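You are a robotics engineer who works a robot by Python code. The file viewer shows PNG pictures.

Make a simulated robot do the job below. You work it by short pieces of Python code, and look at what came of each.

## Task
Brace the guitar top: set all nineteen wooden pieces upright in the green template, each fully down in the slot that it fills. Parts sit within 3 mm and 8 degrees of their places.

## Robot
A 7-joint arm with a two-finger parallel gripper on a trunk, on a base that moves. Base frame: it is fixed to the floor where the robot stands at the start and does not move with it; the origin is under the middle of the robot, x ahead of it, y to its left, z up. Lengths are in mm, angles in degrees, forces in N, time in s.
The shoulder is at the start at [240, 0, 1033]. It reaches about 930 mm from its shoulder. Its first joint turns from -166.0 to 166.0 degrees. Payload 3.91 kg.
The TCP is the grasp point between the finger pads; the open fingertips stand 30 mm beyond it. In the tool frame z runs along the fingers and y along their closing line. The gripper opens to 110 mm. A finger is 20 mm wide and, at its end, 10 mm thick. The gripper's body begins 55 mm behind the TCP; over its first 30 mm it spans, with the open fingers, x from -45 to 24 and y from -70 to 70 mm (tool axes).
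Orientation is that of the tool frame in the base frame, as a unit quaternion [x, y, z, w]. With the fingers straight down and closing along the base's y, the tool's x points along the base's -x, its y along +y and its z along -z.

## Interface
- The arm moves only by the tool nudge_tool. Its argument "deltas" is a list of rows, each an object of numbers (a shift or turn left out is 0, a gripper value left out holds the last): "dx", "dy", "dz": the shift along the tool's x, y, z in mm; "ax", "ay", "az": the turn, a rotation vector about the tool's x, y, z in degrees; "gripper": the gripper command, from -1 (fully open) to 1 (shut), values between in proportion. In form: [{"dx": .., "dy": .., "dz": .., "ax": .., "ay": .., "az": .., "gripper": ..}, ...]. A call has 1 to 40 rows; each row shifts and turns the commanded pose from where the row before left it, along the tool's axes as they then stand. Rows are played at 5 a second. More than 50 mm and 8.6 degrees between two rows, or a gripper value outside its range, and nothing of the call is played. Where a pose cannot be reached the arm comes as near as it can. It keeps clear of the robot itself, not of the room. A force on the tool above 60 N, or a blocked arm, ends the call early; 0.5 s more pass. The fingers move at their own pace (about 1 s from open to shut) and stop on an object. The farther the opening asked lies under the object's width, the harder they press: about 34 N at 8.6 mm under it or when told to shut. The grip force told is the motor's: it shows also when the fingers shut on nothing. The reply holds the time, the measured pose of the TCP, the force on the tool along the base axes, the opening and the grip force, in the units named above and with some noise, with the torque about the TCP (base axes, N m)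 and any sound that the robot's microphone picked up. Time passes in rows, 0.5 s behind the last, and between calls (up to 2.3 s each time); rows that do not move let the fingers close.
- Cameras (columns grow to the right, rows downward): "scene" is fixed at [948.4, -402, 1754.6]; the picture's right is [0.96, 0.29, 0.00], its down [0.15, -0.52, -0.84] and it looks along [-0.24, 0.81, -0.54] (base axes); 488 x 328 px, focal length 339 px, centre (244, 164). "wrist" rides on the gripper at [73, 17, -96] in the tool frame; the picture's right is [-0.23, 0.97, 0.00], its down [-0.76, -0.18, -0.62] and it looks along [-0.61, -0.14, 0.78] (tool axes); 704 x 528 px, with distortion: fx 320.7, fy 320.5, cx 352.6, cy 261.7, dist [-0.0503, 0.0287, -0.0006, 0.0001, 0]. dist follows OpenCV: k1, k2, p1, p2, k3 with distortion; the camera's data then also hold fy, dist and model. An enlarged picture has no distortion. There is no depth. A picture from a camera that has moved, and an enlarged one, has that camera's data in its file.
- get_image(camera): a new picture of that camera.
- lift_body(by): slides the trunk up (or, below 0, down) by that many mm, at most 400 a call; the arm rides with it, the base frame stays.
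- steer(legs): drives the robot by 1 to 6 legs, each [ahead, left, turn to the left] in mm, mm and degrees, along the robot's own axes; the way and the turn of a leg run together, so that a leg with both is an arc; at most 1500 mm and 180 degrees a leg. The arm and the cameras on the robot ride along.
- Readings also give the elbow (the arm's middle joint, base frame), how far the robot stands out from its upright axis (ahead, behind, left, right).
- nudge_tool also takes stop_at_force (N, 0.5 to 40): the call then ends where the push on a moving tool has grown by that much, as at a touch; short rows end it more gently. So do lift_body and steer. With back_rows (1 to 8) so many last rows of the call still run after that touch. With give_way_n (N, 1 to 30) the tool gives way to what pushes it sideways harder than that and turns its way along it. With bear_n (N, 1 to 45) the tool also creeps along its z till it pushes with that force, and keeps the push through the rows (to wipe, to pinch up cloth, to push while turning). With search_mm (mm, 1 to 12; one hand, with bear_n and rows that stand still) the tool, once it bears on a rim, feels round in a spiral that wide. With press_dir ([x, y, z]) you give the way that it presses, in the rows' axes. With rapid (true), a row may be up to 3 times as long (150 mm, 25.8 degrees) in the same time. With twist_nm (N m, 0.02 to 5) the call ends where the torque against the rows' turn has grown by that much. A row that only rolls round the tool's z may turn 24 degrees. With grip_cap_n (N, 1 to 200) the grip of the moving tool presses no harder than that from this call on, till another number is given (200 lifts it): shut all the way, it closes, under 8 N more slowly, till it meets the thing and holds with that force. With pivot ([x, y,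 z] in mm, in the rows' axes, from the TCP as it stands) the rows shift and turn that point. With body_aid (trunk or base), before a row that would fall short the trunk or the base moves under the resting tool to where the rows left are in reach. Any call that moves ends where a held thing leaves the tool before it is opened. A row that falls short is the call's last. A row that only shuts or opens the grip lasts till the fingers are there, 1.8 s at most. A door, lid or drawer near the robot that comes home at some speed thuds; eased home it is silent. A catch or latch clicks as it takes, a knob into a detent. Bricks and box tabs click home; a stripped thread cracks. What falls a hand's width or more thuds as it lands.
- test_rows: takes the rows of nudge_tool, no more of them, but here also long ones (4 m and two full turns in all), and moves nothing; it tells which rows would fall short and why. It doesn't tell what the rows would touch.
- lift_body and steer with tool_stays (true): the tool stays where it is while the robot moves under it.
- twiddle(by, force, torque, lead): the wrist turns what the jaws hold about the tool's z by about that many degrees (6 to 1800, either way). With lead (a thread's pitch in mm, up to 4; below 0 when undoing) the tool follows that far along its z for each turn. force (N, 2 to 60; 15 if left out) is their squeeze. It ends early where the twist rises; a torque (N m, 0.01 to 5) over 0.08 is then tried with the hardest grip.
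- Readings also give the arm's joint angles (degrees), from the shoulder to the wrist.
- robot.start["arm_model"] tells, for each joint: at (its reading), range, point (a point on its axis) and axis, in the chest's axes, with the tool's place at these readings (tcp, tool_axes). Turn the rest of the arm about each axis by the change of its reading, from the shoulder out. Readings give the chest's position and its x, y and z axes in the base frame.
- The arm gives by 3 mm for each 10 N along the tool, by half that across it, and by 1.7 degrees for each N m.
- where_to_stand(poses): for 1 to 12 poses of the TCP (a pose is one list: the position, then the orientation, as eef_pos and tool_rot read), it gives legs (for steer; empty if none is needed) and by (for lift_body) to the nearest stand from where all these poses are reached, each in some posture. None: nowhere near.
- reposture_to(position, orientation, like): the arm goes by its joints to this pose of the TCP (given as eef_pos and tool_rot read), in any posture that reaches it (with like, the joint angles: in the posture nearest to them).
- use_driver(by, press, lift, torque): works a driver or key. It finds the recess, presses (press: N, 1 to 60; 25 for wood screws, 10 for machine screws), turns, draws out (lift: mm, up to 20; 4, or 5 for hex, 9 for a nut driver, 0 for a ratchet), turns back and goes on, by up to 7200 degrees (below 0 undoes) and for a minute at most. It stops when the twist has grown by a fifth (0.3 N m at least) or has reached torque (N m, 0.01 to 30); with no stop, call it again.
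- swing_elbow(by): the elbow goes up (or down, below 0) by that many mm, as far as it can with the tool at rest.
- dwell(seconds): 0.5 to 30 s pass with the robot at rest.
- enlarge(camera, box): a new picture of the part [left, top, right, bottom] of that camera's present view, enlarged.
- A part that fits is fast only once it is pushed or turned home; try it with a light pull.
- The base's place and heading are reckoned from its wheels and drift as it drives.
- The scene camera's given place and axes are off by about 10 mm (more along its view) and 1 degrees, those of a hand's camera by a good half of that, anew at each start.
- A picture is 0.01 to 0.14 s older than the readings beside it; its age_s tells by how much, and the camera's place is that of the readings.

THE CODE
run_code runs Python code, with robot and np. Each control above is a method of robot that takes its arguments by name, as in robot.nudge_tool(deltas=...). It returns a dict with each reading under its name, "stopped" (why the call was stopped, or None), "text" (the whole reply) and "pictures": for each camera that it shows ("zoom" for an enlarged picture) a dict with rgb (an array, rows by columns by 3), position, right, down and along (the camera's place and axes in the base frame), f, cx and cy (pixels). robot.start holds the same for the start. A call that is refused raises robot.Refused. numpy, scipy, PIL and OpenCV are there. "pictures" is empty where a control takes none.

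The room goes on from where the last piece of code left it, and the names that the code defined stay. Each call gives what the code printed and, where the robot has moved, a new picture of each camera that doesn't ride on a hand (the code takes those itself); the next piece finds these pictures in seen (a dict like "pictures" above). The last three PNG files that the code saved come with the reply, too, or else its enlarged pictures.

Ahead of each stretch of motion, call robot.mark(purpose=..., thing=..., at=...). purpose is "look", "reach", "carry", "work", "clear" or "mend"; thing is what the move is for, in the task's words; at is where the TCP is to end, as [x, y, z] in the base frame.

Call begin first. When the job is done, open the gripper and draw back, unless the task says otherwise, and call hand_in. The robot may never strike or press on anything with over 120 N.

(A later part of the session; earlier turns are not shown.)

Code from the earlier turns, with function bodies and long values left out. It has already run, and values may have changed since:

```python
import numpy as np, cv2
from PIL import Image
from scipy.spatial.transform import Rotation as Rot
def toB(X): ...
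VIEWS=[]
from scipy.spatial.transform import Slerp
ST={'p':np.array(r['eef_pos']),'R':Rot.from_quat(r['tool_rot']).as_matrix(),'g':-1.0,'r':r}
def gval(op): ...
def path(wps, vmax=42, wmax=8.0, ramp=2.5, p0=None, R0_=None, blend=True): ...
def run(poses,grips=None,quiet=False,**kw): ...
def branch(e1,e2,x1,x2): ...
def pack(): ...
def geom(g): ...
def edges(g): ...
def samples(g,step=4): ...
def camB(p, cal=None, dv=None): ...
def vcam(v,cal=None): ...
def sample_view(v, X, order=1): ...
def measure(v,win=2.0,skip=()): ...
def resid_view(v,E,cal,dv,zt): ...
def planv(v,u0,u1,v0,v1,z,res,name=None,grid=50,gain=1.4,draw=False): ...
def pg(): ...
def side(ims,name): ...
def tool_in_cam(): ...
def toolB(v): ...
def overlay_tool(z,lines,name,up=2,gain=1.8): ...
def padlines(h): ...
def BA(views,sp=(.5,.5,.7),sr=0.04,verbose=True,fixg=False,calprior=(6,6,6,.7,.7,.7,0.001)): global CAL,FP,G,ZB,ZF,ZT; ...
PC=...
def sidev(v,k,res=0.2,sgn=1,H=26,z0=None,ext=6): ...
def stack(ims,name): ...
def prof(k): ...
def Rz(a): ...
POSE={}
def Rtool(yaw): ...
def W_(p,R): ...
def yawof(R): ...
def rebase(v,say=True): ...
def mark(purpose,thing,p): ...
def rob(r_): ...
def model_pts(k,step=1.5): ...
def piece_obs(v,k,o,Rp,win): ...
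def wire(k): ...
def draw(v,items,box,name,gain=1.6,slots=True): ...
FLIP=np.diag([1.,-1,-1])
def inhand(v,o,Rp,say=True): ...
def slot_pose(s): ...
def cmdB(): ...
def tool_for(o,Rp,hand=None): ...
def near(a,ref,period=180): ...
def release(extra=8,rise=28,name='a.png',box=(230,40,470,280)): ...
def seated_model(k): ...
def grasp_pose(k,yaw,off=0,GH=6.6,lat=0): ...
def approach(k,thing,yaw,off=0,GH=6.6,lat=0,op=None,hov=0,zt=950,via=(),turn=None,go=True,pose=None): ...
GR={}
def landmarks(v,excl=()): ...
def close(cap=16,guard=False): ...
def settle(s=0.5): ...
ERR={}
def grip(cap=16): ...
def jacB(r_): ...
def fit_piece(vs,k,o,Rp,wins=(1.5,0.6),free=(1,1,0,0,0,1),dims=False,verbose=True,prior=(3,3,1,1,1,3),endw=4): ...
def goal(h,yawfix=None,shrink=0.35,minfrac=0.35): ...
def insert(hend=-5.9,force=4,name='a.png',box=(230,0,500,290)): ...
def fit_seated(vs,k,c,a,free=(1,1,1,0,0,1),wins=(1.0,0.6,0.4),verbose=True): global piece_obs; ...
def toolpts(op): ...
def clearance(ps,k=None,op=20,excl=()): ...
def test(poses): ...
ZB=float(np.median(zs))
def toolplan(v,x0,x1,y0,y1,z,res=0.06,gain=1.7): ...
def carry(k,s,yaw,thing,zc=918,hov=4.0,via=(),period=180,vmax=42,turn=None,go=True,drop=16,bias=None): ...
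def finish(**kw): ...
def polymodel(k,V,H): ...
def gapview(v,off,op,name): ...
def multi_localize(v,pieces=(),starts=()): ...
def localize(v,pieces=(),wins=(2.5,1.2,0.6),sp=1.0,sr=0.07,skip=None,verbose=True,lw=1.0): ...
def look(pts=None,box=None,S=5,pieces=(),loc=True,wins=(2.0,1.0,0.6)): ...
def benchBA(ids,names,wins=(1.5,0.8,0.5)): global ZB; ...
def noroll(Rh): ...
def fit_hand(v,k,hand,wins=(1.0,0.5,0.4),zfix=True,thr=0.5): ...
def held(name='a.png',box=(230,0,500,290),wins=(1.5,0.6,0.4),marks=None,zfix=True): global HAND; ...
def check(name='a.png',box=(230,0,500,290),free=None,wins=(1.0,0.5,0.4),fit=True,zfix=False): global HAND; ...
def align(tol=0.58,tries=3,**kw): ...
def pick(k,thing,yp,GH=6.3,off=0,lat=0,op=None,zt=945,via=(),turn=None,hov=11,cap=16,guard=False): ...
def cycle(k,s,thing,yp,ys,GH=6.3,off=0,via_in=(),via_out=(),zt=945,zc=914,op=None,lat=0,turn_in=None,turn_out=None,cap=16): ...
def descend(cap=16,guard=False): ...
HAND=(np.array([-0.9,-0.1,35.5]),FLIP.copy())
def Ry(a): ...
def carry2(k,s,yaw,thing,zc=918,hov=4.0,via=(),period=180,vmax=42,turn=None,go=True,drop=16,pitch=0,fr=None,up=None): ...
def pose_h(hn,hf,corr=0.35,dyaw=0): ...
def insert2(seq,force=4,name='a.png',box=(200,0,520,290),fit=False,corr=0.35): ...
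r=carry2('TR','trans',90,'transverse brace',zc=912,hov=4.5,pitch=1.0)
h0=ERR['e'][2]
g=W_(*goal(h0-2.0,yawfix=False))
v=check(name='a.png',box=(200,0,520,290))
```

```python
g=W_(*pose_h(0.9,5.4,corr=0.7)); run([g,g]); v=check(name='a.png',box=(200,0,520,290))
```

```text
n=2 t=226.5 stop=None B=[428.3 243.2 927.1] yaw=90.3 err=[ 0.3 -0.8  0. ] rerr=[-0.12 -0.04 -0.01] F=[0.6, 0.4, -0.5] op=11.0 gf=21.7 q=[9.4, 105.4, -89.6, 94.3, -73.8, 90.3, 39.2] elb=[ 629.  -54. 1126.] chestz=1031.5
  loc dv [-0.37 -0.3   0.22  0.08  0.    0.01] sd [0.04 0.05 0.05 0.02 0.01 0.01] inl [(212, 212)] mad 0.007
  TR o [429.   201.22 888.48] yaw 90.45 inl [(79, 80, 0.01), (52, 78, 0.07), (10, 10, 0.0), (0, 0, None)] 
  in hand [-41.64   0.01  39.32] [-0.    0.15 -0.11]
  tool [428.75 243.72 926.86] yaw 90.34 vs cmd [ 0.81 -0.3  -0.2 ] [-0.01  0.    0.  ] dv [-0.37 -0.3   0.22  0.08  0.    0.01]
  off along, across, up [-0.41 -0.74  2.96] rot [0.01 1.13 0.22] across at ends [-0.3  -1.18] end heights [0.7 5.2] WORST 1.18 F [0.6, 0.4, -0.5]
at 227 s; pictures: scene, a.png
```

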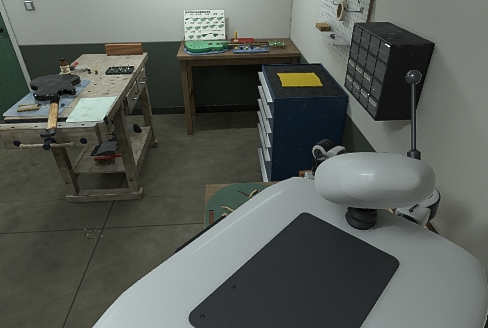

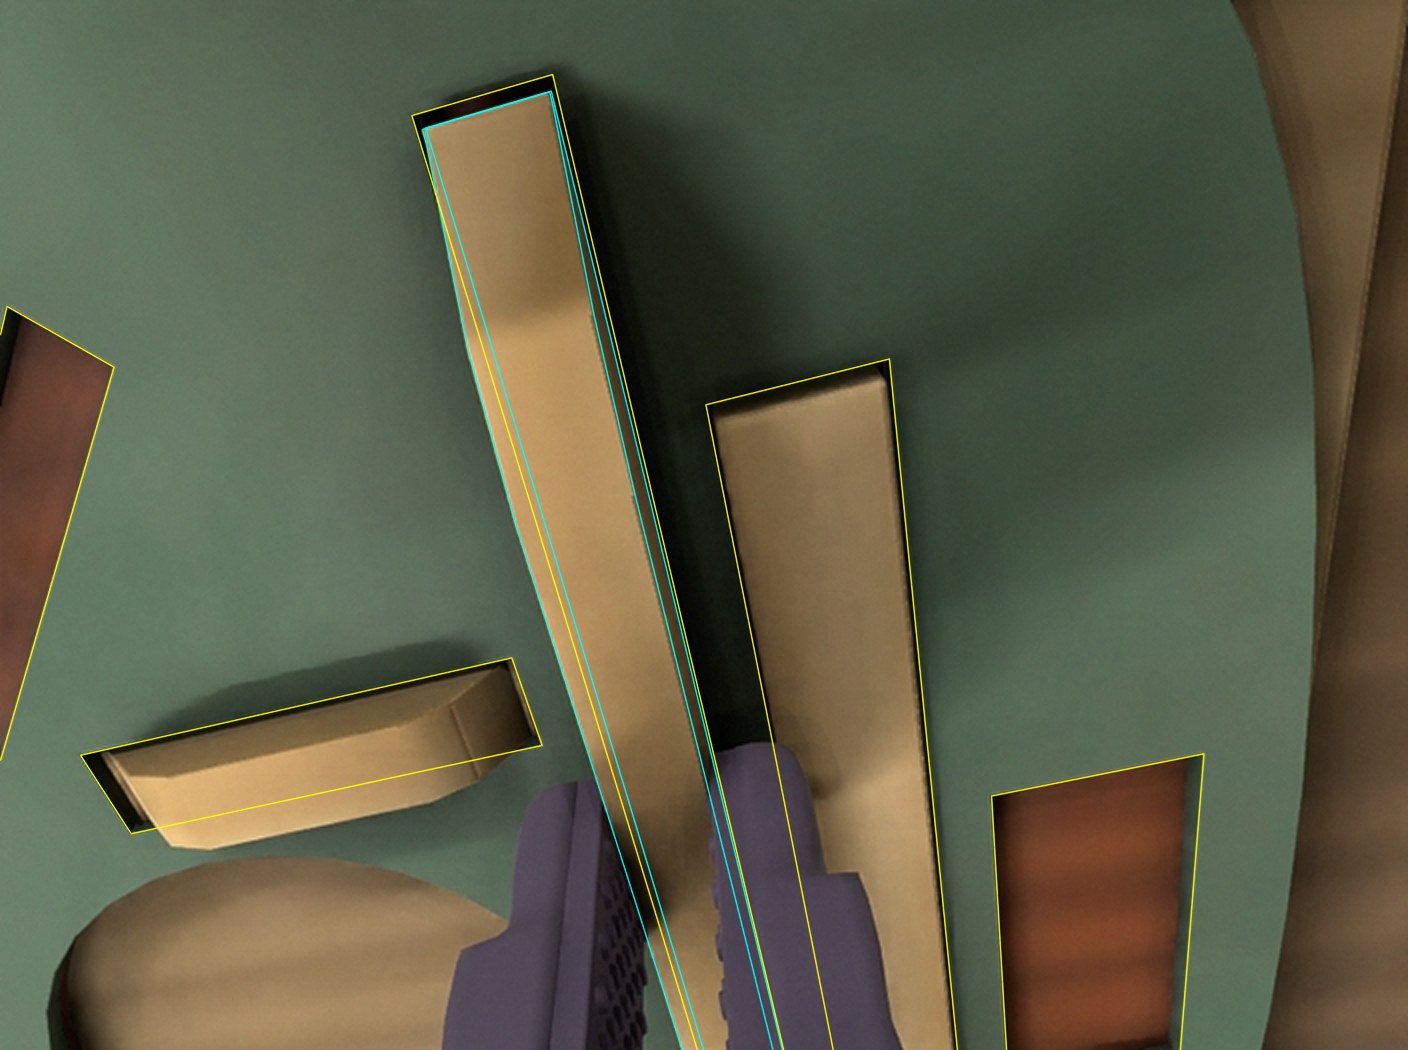

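```python
def insert2(seq,force=4,name='a.png',box=(200,0,520,290),fit=False):
    r=run([W_(*pose_h(*s)) for s in seq],stop_at_force=force)
    keep=(ST['p'].copy(),ST['R'].copy()); print('  torque',r['torque'])
    v=check(name,box,fit=fit)
    if not r['stopped']: ST['p'],ST['R']=keep
    return v
v=insert2([(-0.5,4.0,0),(-1.7,2.8,0),(-3.0,1.5,0.35),(-3.8,-0.2,0.4),(-4.3,-2.0,0.4),(-4.7,-3.6,0.4),(-5.1,-4.9,0.4)],fit=True)
```

```text
n=7 t=228.2 stop=None B=[428.1 243.1 919.6] yaw=90.2 err=[-0.4 -0.1 -0.1] rerr=[ 0.16 -0.19 -0.1 ] F=[0.4, -0.5, -0.6] op=11.0 gf=20.6 q=[10.0, 105.1, -89.9, 95.8, -75.0, 88.8, 40.1] elb=[ 634.  -55. 1124.] chestz=1031.5
  torque [-0.02, 0.0, 0.02]
  loc dv [ 0.2  -0.8  -0.8  -0.03 -0.05 -0.01] sd [0.04 0.05 0.05 0.02 0.01 0.01] inl [(204, 205)] mad 0.006
  TR o [427.85 201.46 881.24] yaw 90.31 inl [(76, 78, 0.01), (50, 77, 0.06), (10, 10, 0.0), (0, 0, None)] 
  in hand [-41.66  -0.02  39.32] [ 0.    0.15 -0.07]
  tool [427.63 243.18 920.49] yaw 90.24 vs cmd [-0.83  0.03  0.79] [ 0.11 -0.11 -0.1 ] dv [ 0.2  -0.8  -0.8  -0.03 -0.05 -0.01]
  off along, across, up [-0.17  0.41 -4.29] rot [-0.1  -0.06  0.08] across at ends [0.56 0.26] end heights [-4.2 -4.4] WORST 0.56 F [0.4, -0.5, -0.6]
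at 228 s; pictures: scene, a.png
```

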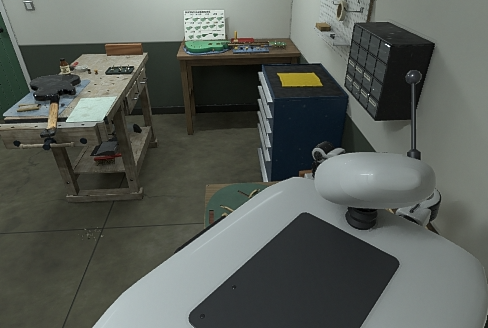

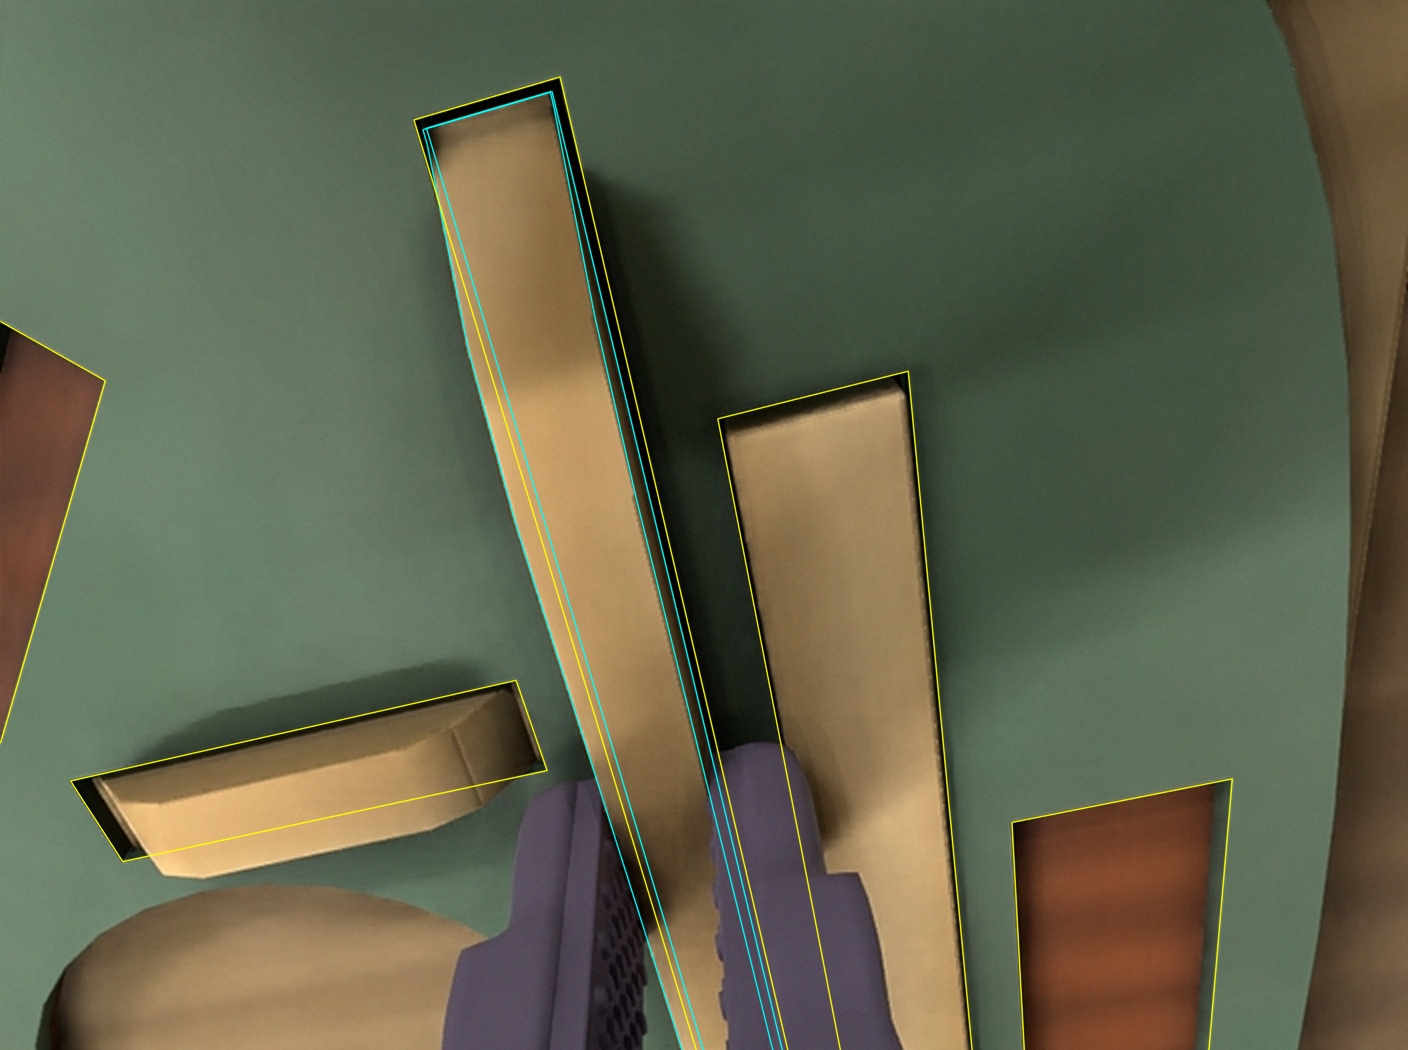

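```python
v=release(extra=5,name='a.png',box=(150,0,600,345))
print(robot.start['arm_model'])
print(ST['r'])
```

```text
n=5 t=230.1 stop=None B=[426.7 241.8 948.6] yaw=90.3 err=[-1.8 -1.3  0.9] rerr=[ 0.16 -0.19 -0.01] F=[0.9, 0.4, 0.0] op=17.0 gf=0.0 q=[9.9, 107.1, -87.8, 94.6, -72.9, 90.9, 39.5] elb=[ 630.  -55. 1138.] chestz=1031.5
  loc dv [-0.45 -0.33 -0.58 -0.05 -0.08  0.01] sd [0.05 0.06 0.05 0.02 0.01 0.01] inl [(233, 233)] mad 0.008
  tool [426.67 242.86 947.67] yaw 90.25 vs cmd [-1.79 -0.29 -0.03] [ 0.14 -0.11 -0.09] dv [-0.45 -0.33 -0.58 -0.05 -0.08  0.01]
  TR o [427.96 201.61 881.88] yaw 90.31 inl [(127, 127, 0.0), (0, 0, None), (0, 0, None), (0, 0, None)] 
  seated TR : along, across, above floor [-0.02  0.3   0.71] rot [0.   0.   0.07]
{'at': [-12.84, 121.92, -53.98, 97.55, -49.32, 115.16, -49.54], 'range': [[-164.0, 164.0], [-66.0, 124.0], [-147.0, 147.0], [2.0, 147.0], [-164.0, 164.0], [-115.0, 115.0], [-172.0, 172.0]], 'point': [[100.0, 0.0, 100.0], [100.0, 0.0, 0.0], [189.4, 20.4, 57.1], [380.9, 93.3, 207.9], [339.9, 182.5, 277.8], [196.1, 351.1, 381.9], [196.1, 351.1, 311.9]], 'axis': [[0.0, 0.0, -1.0], [0.2223, -0.975, 0.0], [0.8276, 0.1887, 0.5287], [-0.2862, -0.6684, 0.6865], [-0.5875, 0.6884, 0.4254], [-0.7606, -0.6493, 0.0003], [-0.0004, 0.0, -1.0]], 'slides': [False, False, False, False, False, False, False], 'tcp': [196.0, 351.1, 176.9], 'tool_axes': [[-1.0, -0.0004, 0.0004], [-0.0004, 1.0, 0.0], [-0.0004, 0.0, -1.0]]}
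{'stopped': None, 'text': "t: 230.1\neef_pos: [920.3, 669.5, 948.6]\ntool_rot: [0.566, 0.824, 0.001, 0.002]\ncontact_force: [0.9, 0.4, 0.0]\ntorque: [0.01, -0.01, -0.03]\nopening: 17.0\ngrasp_force: 0.0\njoint angles: [9.9, 107.1, -87.8, 94.6, -72.9, 90.9, 39.5]\nelbow: [1215.5, 463.6, 1138.0]\njoints allow a turn about the tool's z of: [140.0, -210.0]\ntrunk travel left (down, up): [-547.0, 136.0]\nrobot x, y, heading: [952.5, -60.1, 65.3]\nstands out: [739.0, 340.0, 393.0, 340.0]\nchest position: [1008.2, 69.1, 1031.5]\nchest axes: [[0.4164, 0.9092, 0.0], [-0.9092, 0.4164, 0.0], [0.0, 0.0, 1.0]]", 't': 230.1, 'eef_pos': [920.3, 669.5, 948.6], 'tool_rot': [0.566, 0.824, 0.001, 0.002], 'contact_force': [0.9, 0.4, 0.0], 'torque': [0.01, -0.01, -0.03], 'opening': 17.0, 'grasp_force': 0.0, 'joint angles': [9.9, 107.1, -87.8, 94.6, -72.9, 90.9, 39.5], 'elbow': [1215.5, 463.6, 1138.0], "joints allow a turn about the tool's z of": [140.0, -210.0], 'trunk travel left (down, up)': [-547.0, 136.0], 'robot x, y, heading': [952.5, -60.1, 65.3], 'stands out': [739.0, 340.0, 393.0, 340.0], 'chest position': [1008.2, 69.1, 1031.5], 'chest axes': [[0.4164, 0.9092, 0.0], [-0.9092, 0.4164, 0.0], [0.0, 0.0, 1.0]], 'pictures': {}}
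at 230 s; pictures: scene, a.png
```

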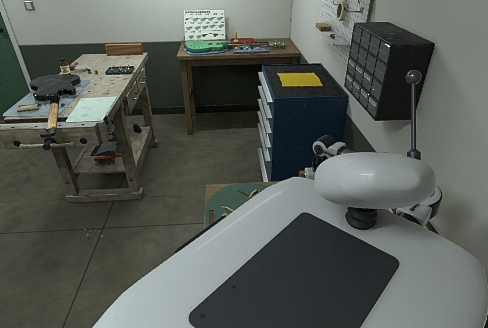

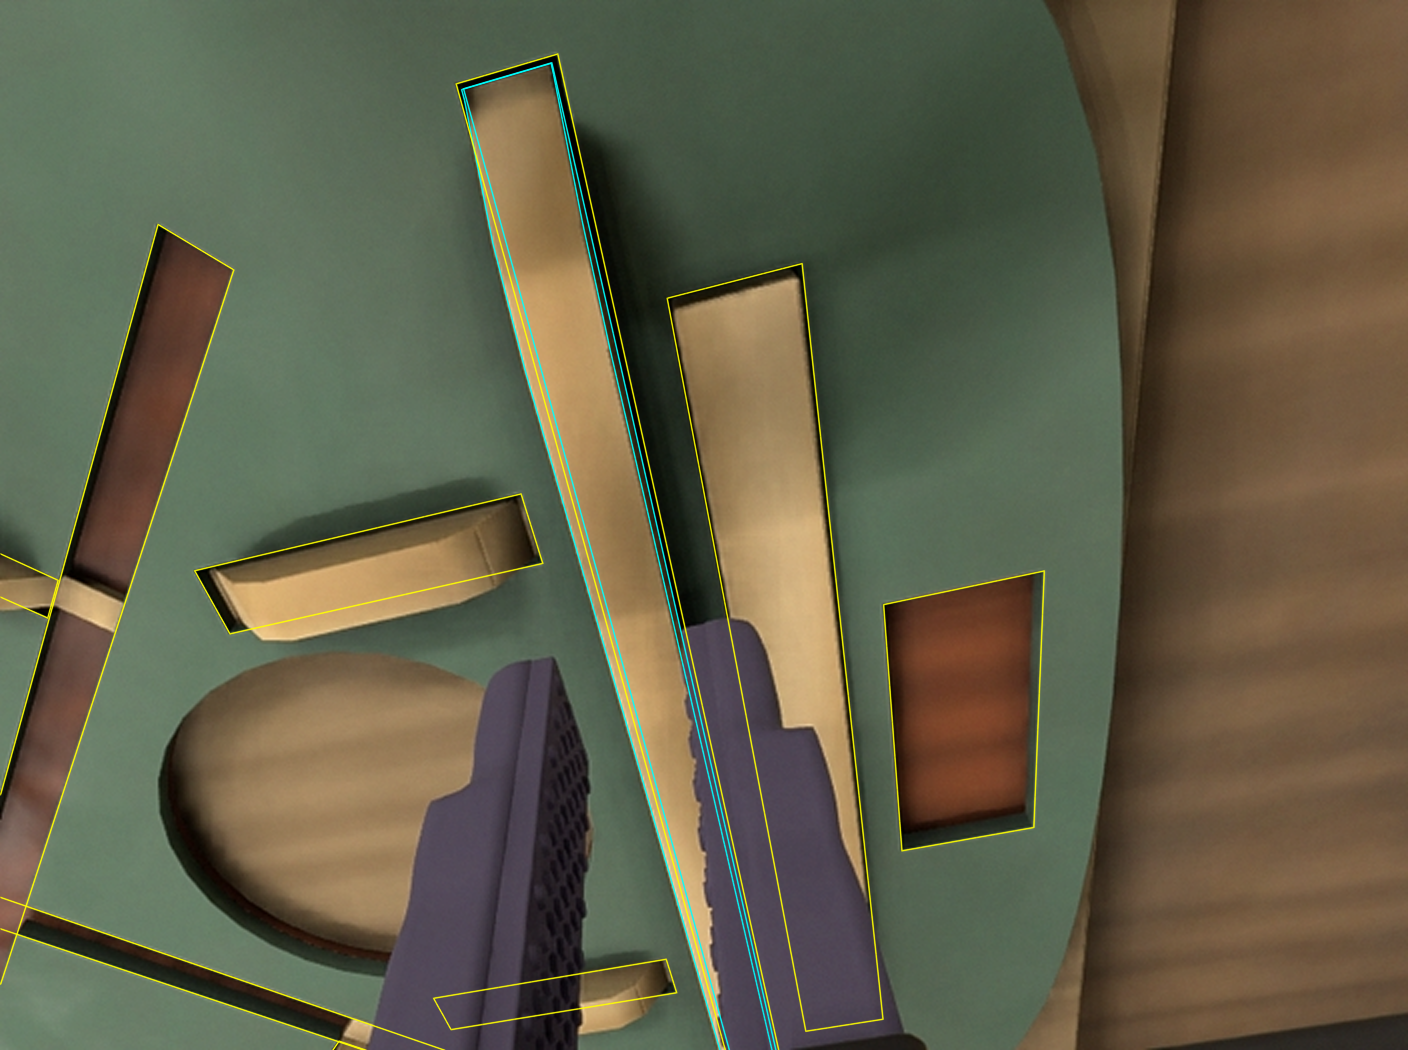

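```python
for i in range(86,len(VIEWS)):
    p,R=toolB(VIEWS[i]); print(i,p.round(1),round(yawof(R),1),len(VIEWS[i]['tiles']))
def full(v,gain=1.6,S=2):
    C,R=vcam(v); f=320*S; xx,yy=np.meshgrid((np.arange(704*S)-352*S)/f,(np.arange(400*S)-262*S)/f)
    X=C+(np.stack([xx,yy,np.ones_like(xx)],-1)@R.T)*100
    return np.ascontiguousarray(np.clip(np.nan_to_num(sample_view(v,X))*gain,0,255).astype(np.uint8))
def fproj(v,X,S=2):
    C,R=vcam(v); d=(np.asarray(X,float)-C)@R; return d[...,:2]/d[...,2:]*320*S+np.array([352,262])*S
def fray(v,px,S=2):
    C,R=vcam(v); d=R@np.r_[(np.asarray(px,float)-np.array([352,262])*S)/(320*S),1]; return C,d/np.linalg.norm(d)
near_wall=[i for i in range(len(VIEWS)) if toolB(VIEWS[i])[0][0]>660]; print([(i,toolB(VIEWS[i])[0].round().tolist(),round(yawof(toolB(VIEWS[i])[1]))) for i in near_wall])
Image.fromarray(full(VIEWS[87])).save('a.png'); Image.fromarray(full(VIEWS[93])).save('b.png')
```

```text
86 [188.7  67.9 943.3] 135.1 30
87 [738.8   5.3 908.8] 90.7 30
88 [739.    5.1 895.8] 90.7 30
89 [161.5 199.1 926.3] 135.3 30
90 [161.8 201.2 922.9] 135.3 30
91 [161.7 201.4 916.7] 135.3 30
92 [161.9 201.3 943.9] 135.3 30
93 [669.2 232.8 911.2] 90.9 30
94 [670.4 233.5 897.8] 90.8 30
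95 [ 84.3 229.4 925.7] 135.3 30
96 [ 84.2 228.4 925.7] 135.3 30
97 [ 84.3 227.7 918.7] 135.3 30
98 [ 84.5 228.  946.5] 135.3 30
99 [643.9 152.3 912.3] 89.9 30
100 [645.4 151.  899.5] 89.9 30
101 [428.7 242.6 929.9] 90.3 30
102 [427.8 243.8 927.9] 90.3 30
103 [428.7 243.7 926.9] 90.3 30
104 [427.6 243.2 920.5] 90.2 30
105 [426.7 242.9 947.7] 90.3 30
[(65, [745.0, 268.0, 895.0], 79), (72, [758.0, 194.0, 899.0], 94), (80, [758.0, 70.0, 911.0], 117), (81, [757.0, 65.0, 896.0], 117), (87, [739.0, 5.0, 909.0], 91), (88, [739.0, 5.0, 896.0], 91), (93, [669.0, 233.0, 911.0], 91), (94, [670.0, 233.0, 898.0], 91)]
at 230 s; pictures: a.png, b.png
```

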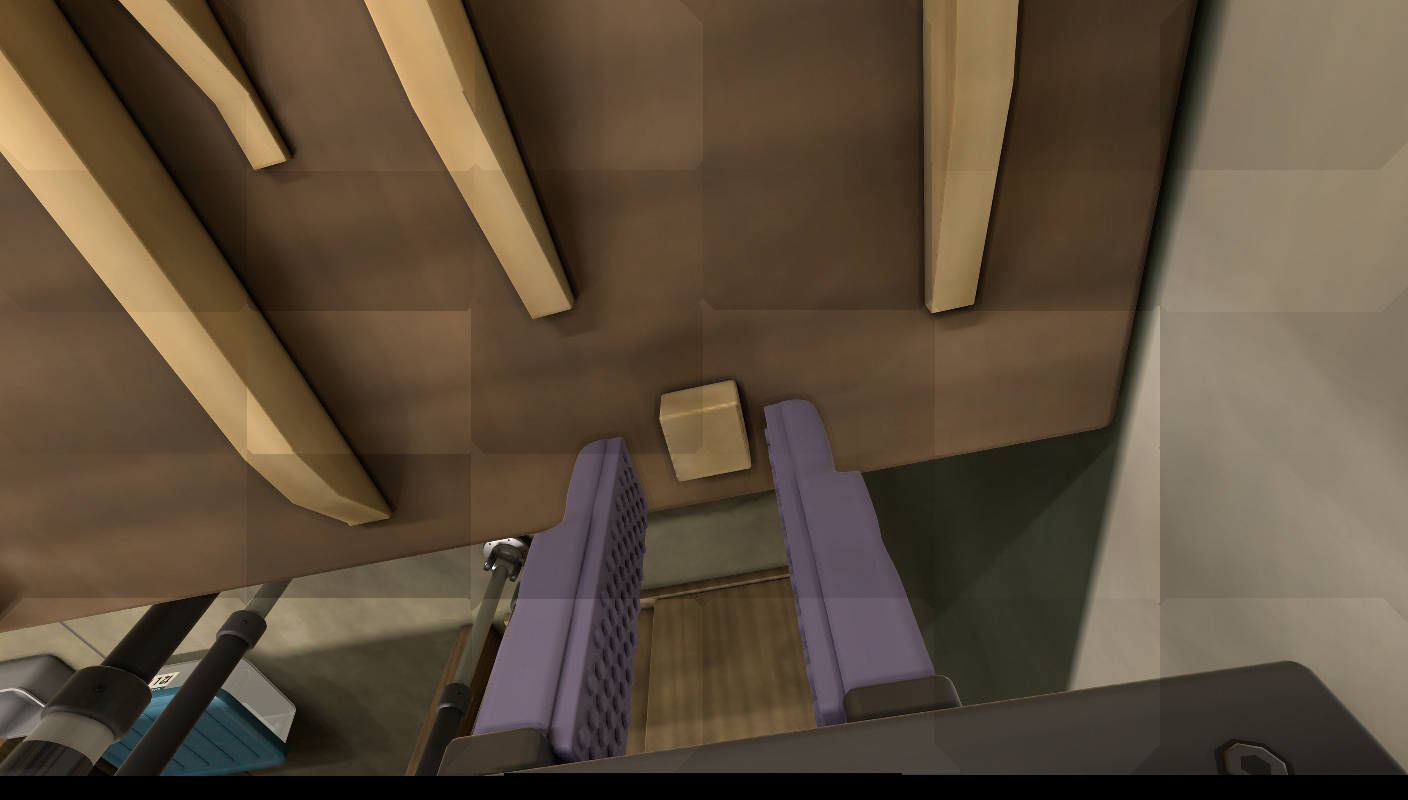

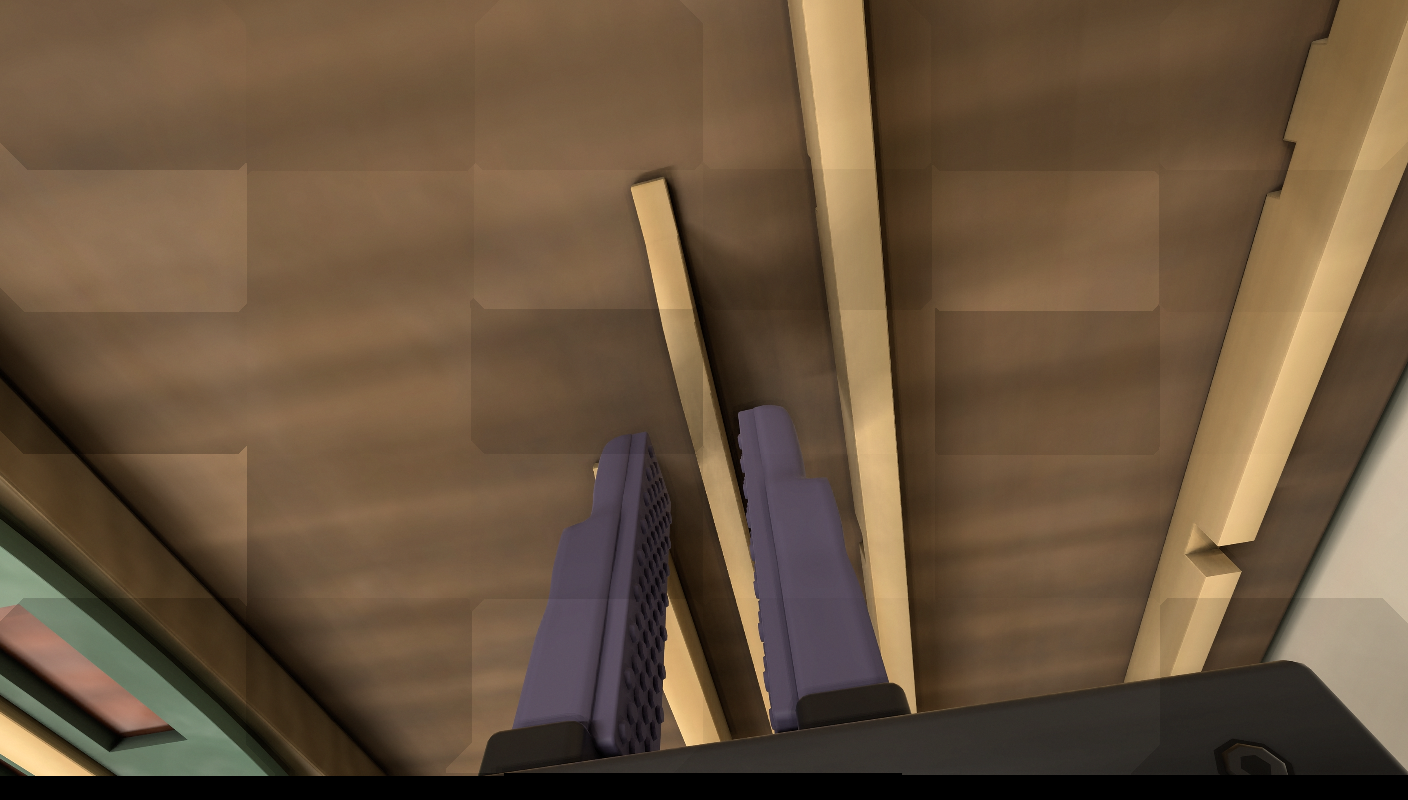

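```python
def onzv(v,px,z):
    C,d=fray(v,px); return C+d*(z-C[2])/d[2]
v=VIEWS[87]; print('bench edge',onzv(v,(1198,0),ZB),onzv(v,(1112,420),ZB))
for px in [(1222,20),(1068,688)]:
    C,d=fray(v,px); print('87',C,[ (u,(C+d*(u-C[0])/d[0]).round(1)) for u in (835,841,850,860)])
v=VIEWS[93]
for px in [(1407,378),(1268,655)]:
    C,d=fray(v,px); print('93',C,[ (u,(C+d*(u-C[0])/d[0]).round(1)) for u in (835,841,850,860)])
pt,Rt=toolB(v)
for px in [(1298,662),(1405,772),(600,760)]:
    C,d=fray(v,px); c=Rt.T@(C-pt); dd=Rt.T@d; print('body',px,'at z=-55',(c+dd*(-55-c[2])/dd[2]).round(1),'at x=24',(c+dd*(24-c[0])/dd[0]).round(1))
def sideplan(v,k,s0,s1,sg,res=0.08,pose=None,gain=1.8,z0=-3,z1=21,y=None):
    o,Rp=POSE[k] if pose is None else pose; W=PC[k][4]
    ss,zz=np.meshgrid(np.arange(s0,s1,res),np.arange(z1,z0,-res)); X=o+np.stack([ss,np.full(ss.shape,sg*W/2 if y is None else y),zz],-1)@Rp.T
    im=np.ascontiguousarray(np.clip(np.nan_to_num(sample_view(v,X))*gain,0,255).astype(np.uint8))
    for s in np.arange(np.ceil(s0/5)*5,s1,5):
        x=int(round((s-s0)/res)); cv2.line(im,(x,im.shape[0]-12),(x,im.shape[0]),(0,255,255),1)
        if s%10==0: cv2.putText(im,str(int(s)),(x+2,im.shape[0]-14),0,0.4,(255,255,255),1)
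    return im
def vst(ims,name):
    w=max(i.shape[1] for i in ims); Image.fromarray(np.concatenate([np.pad(i,((0,4),(0,w-i.shape[1]),(0,0))) for i in ims],0)).save(name)
vst([sideplan(VIEWS[93],'X1',-60,80,1,res=0.1),sideplan(VIEWS[94],'X1',-60,80,1,res=0.1),sideplan(VIEWS[99],'X1',-130,10,1,res=0.1),sideplan(VIEWS[72],'X1',-60,80,1,res=0.1)],'a.png')
# expected crossing points along each X slot
for X,sg in (('X1',-1),('X2',1)):
    c,a=slot_pose(X); e=Rz(a)[:2,0]*sg
    for s in (['X2','toneL','toneS','fSm','fSl','fNs'] if X=='X1' else ['X1','fSs','fNl','fNm']):
        c2,a2=slot_pose(s); e2=Rz(a2)[:2,0]; t=np.linalg.solve(np.c_[e,-e2],c2-c); print(X,s,t[0].round(2))
```

```text
bench edge [836.42  63.82 860.26] [836.52 -17.55 860.26]
87 [753.67  79.72 997.37] [(835, array([835. ,  61.5, 869.9])), (841, array([841. ,  60.1, 860.4])), (850, array([850. ,  58.1, 846.3])), (860, array([860. ,  55.9, 830.7]))]
87 [753.67  79.72 997.37] [(835, array([ 835. , -113.7,  868.8])), (841, array([ 841. , -128. ,  859.3])), (850, array([ 850. , -149.4,  845. ])), (860, array([ 860. , -173.2,  829.2]))]
93 [ 683.44  306.56 1000.4 ] [(835, array([835. , 206.3, 862.1])), (841, array([841. , 202.4, 856.7])), (850, array([850. , 196.4, 848.5])), (860, array([860. , 189.8, 839.3]))]
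93 [ 683.44  306.56 1000.4 ] [(835, array([835. , 104.3, 862.1])), (841, array([841. ,  96.3, 856.7])), (850, array([850. ,  84.3, 848.5])), (860, array([860. ,  71. , 839.3]))]
body (1298, 662) at z=-55 [ 22.3  54.6 -55. ] at x=24 [ 24.   53.3 -56.1]
body (1405, 772) at z=-55 [  0.7  71.2 -55. ] at x=24 [ 24.   53.5 -65.7]
body (600, 760) at z=-55 [ 22.7  -5.8 -55. ] at x=24 [ 24.   -5.3 -55.8]
X1 X2 -44.93
X1 toneL 69.94
X1 toneS 139.83
X1 fSm 109.87
X1 fSl 44.95
X1 fNs -129.84
X2 X1 -32.46
X2 fSs -117.34
X2 fNl 57.42
X2 fNm 122.36
at 230 s; pictures: a.png
```

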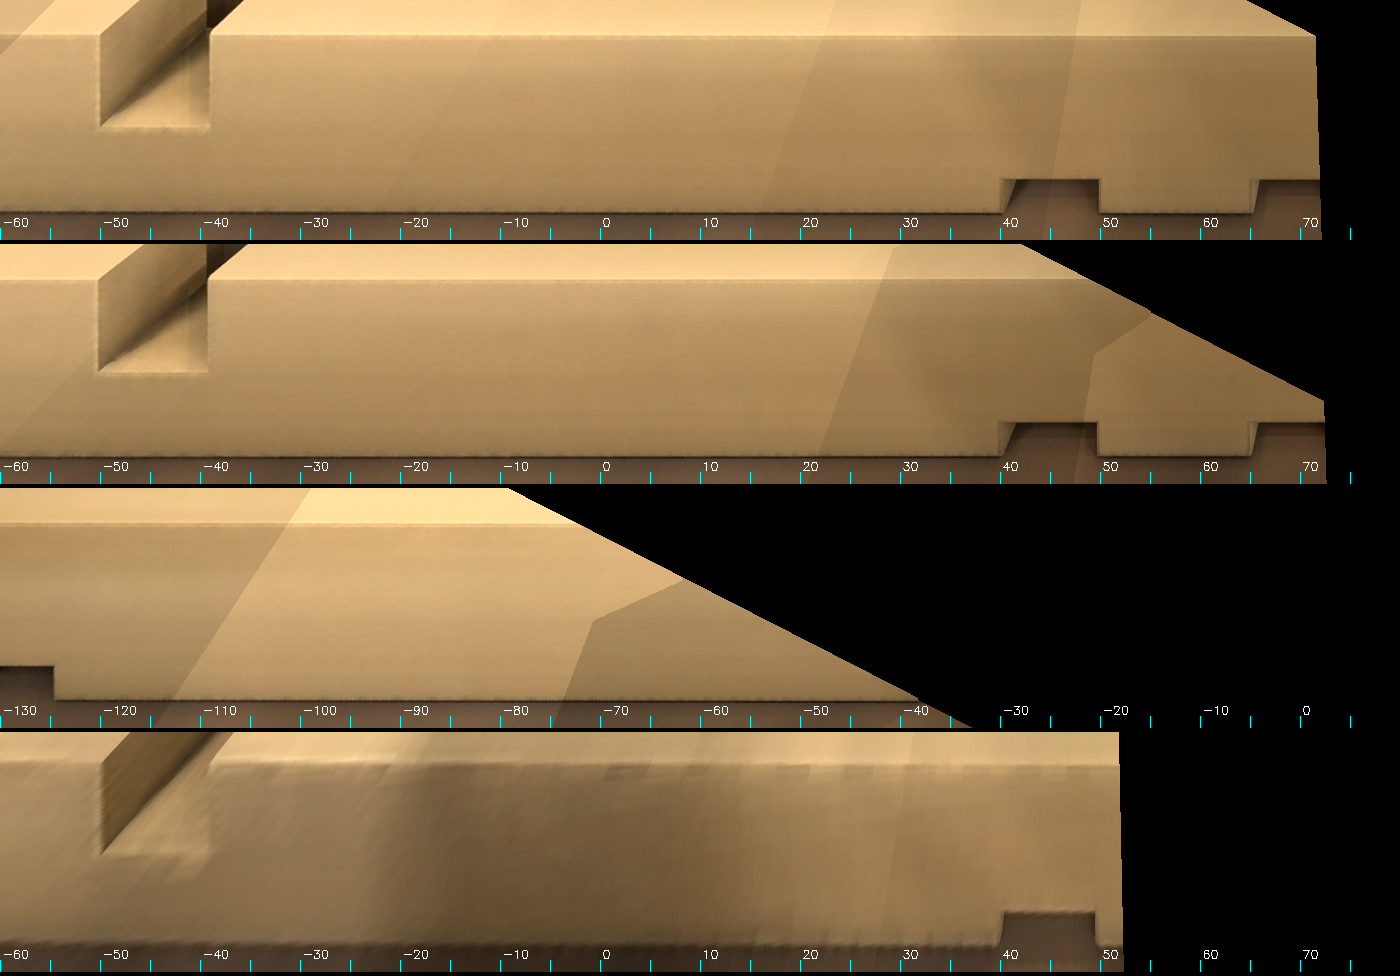

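```python
def Rx(a): return Rot.from_euler('x',a,degrees=True).as_matrix()
PHI=15.0
def tilted_pose(k,phi,GH,off=0):
    o,Rp=POSE[k]; W=PC[k][4]; piv=o+Rp@np.array([0,W/2,0])      # piece +y is -u
    Rq=Rp@Rx(-phi); o2=piv-Rq@np.array([0,W/2,0])
    return o2+Rq@np.array([off,0,30+GH]),Rq@FLIP,o2,Rq
pg_,Rg,o2,Rq=tilted_pose('X1',PHI,8.5); print(pg_,Rg.round(3))
GR.update(k='X1',thing='X brace with the notch on top',yaw=90,off=0,GH=8.5,lat=0)
p0,R0_=cmdB(); sl=Slerp([0,1],Rot.from_matrix([R0_,Rg])); zt_=Rg[:,2]
wp=[(np.array([600,229,950.]),sl(0.55).as_matrix()),(pg_-zt_*36+[-16,0,0],Rg),(pg_-zt_*22,Rg),(pg_-zt_*13,Rg)]
ps=path([W_(*w) for w in wp]); tx=test(ps); print(tx)
print([ (toB(p).round().tolist()) for p,R in ps])
```

```text
[785.17 215.82 898.6 ] [[-0.    0.97  0.26]
 [ 1.    0.    0.  ]
 [ 0.    0.26 -0.97]]
  clearance {'TB': 178.1, 'NB': 56.0, 'wall': 18.2, 'cab': 100.4}
every row is in reach
[[434.0, 242.0, 948.0], [457.0, 240.0, 949.0], [496.0, 237.0, 949.0], [534.0, 234.0, 950.0], [572.0, 231.0, 950.0], [611.0, 228.0, 950.0], [649.0, 225.0, 949.0], [687.0, 221.0, 945.0], [725.0, 218.0, 940.0], [762.0, 216.0, 933.0], [780.0, 216.0, 919.0], [782.0, 216.0, 911.0]]
at 230 s; pictures: scene
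```

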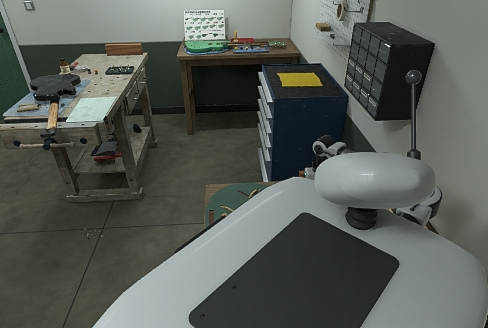

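```python
mark('reach',GR['thing'],pg_)
wp=[(np.array([600,229,950.]),sl(0.55).as_matrix()),(pg_-zt_*40+[-22,0,0],Rg),(pg_-zt_*27+[-2,0,0],Rg)]
ps=path([W_(*w) for w in wp],ramp=3)+[W_(pg_-zt_*h,Rg) for h in (21,16,13.6,13,13)]
tx=test(ps); print(tx)
if 'every row' in tx:
    r=run(ps,grips=[gval(24)]*len(ps)); settle()
    v=look(pieces=['X1','X2'],wins=(2.5,1.2,0.6)); rebase(v)
    draw(v,[(k,*POSE[k]) for k in ['X1','X2']],(100,0,620,385),'a.png',slots=False)
    vst([sideplan(v,'X1',-60,80,1,res=0.1),sideplan(v,'X2',-60,80,-1,res=0.1)],'b.png')
    print('target',pg_-zt_*13)
```

```text
clearance {'TB': 178.1, 'NB': 56.0, 'wall': 18.2, 'cab': 100.2}
every row is in reach
n=17 t=233.6 stop=None B=[783.8 216.3 910.3] yaw=90.4 err=[ 2.   0.5 -0.9] rerr=[-0.42  0.13  0.17] F=[0.2, 0.4, -0.6] op=24.3 gf=0.0 q=[27.4, 104.3, -97.3, 73.3, -89.0, 87.4, -0.4] elb=[ 693. -144. 1114.] chestz=1031.5
  loc dv [-0.2   0.01 -0.2  -0.    0.   -0.01] sd [0.26 1.   0.45 0.07 0.07 0.07] inl [(0, 0), (332, 353), (247, 283)] mad 0.077
  tool [782.23 216.94 910.37] yaw 90.38 vs cmd [ 0.42  1.14 -0.78] [-0.23  0.26  0.18] dv [-0.2   0.01 -0.2  -0.    0.   -0.01]
target [781.81 215.81 911.15]
at 234 s; pictures: scene, a.png, b.png
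```

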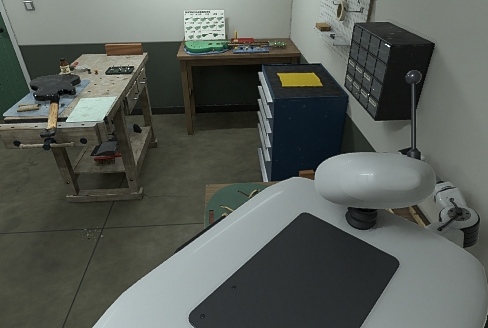

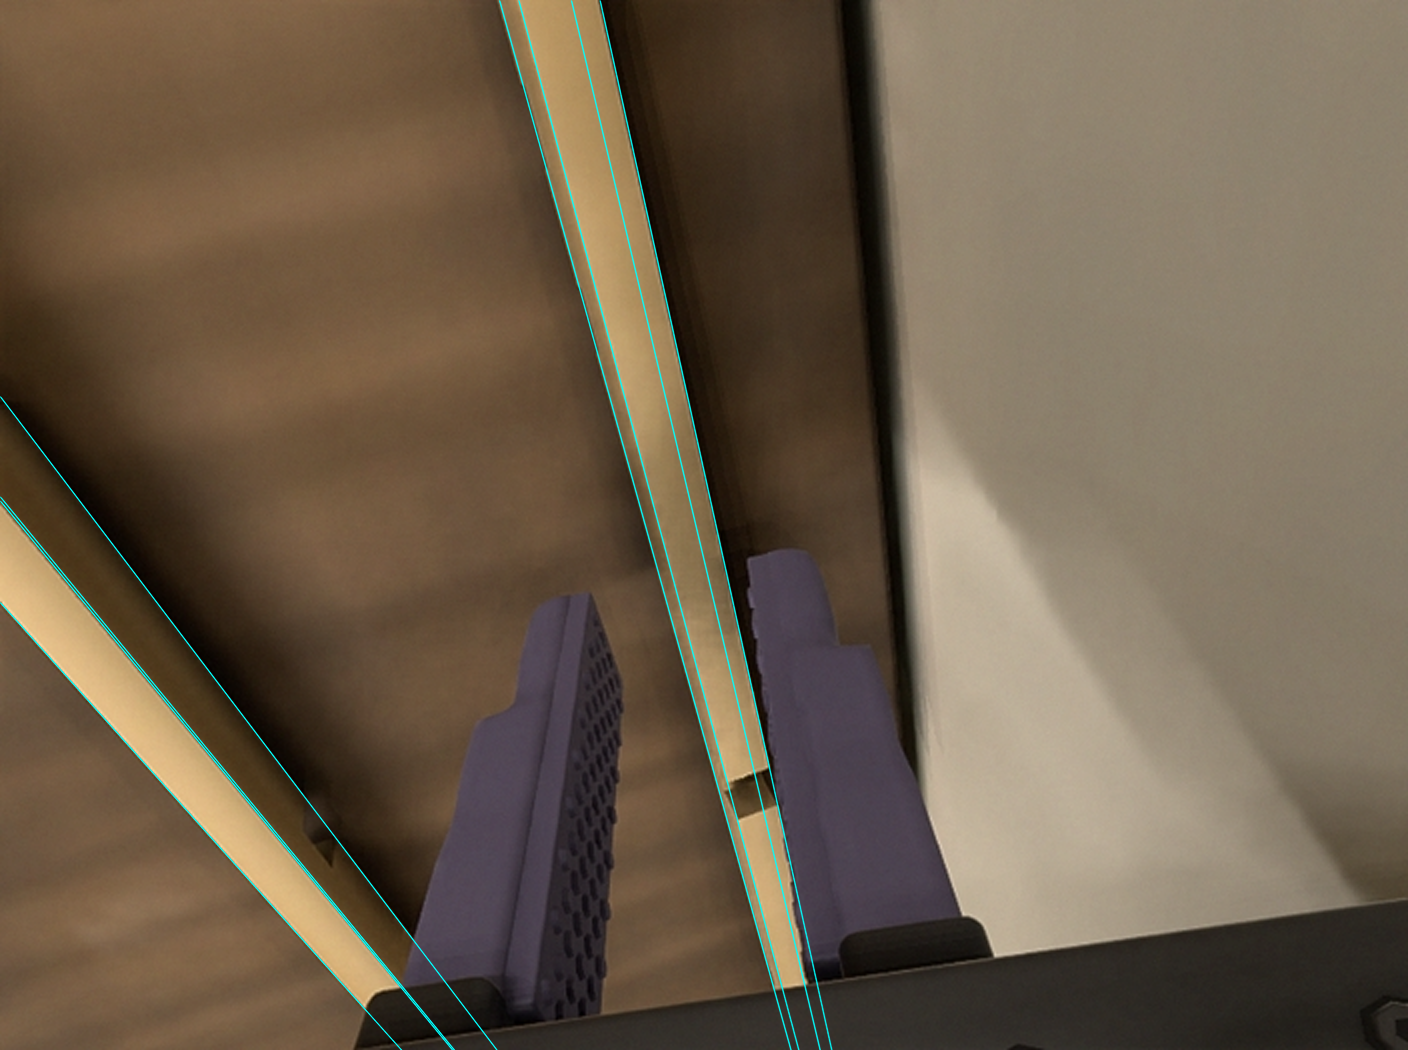

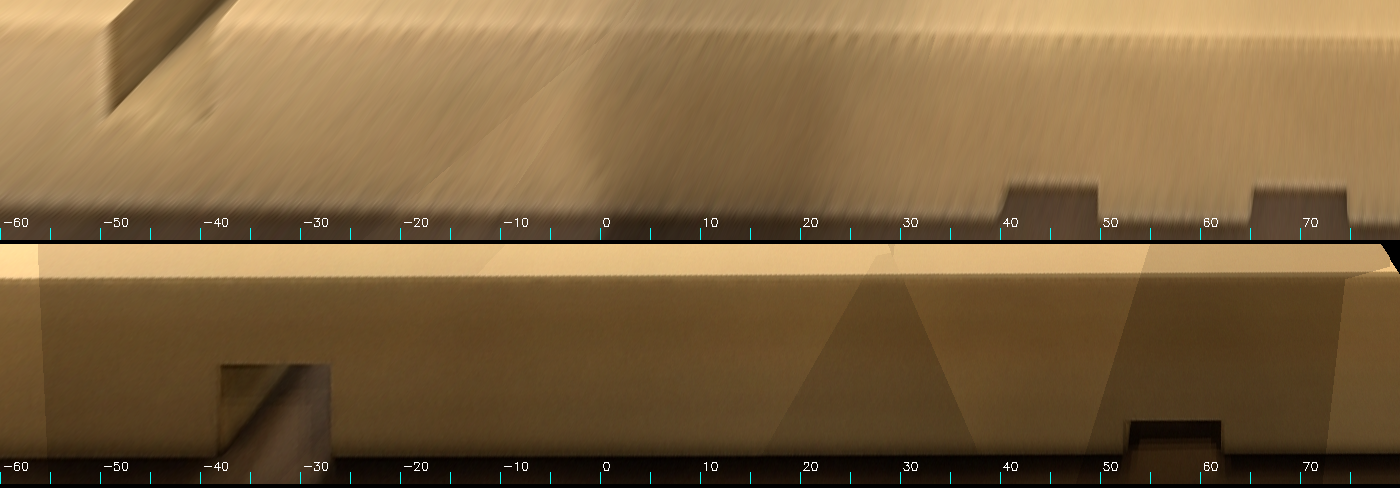

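```python
p,R=cmdB(); d=pg_-p; print(d); d[1]*=0.3
r=run([W_(p+d*f,R) for f in (0.35,0.7,0.92,1)],stop_at_force=5); assert not r['stopped']
r=grip(24)
v=look(pieces=['X2'],wins=(2.5,1.2,0.6))
pt,Rt=toolB(v); print(pt,Rt.T@(o2-pt),np.degrees(Rot.from_matrix(Rt.T@Rq@FLIP).as_rotvec()))
draw(v,[('X1',o2,Rq),('X2',*POSE['X2'])],(200,0,520,320),'a.png',slots=False)
```

```text
[  2.94  -1.12 -11.77]
n=4 t=235.3 stop=None B=[785.4 215.4 898.7] yaw=90.4 err=[ 0.2 -1.2  0.1] rerr=[-0.11 -0.03 -0.01] F=[0.3, 0.3, 0.3] op=24.3 gf=0.1 q=[27.4, 103.5, -98.0, 73.3, -89.6, 86.5, -0.3] elb=[ 694. -146. 1110.] chestz=1031.5
n=1 t=236.9 stop=None B=[784.7 215.4 898.4] yaw=90.4 err=[-0.4 -1.2 -0.2] rerr=[ 0.14 -0.06  0.02] F=[-0.1, -0.4, 1.0] op=8.0 gf=25.6 q=[27.6, 103.5, -97.9, 73.6, -89.6, 86.5, -0.2] elb=[ 693. -145. 1110.] chestz=1031.5
  loc dv [ 0.09  0.   -0.11 -0.   -0.   -0.  ] sd [0.56 1.   0.84 0.07 0.07 0.07] inl [(0, 0), (240, 275)] mad 0.111
[785.33 215.86 899.77] [ 0.   -0.28 39.6 ] [-0.26  0.06  0.11]
at 237 s; pictures: scene, a.png
```

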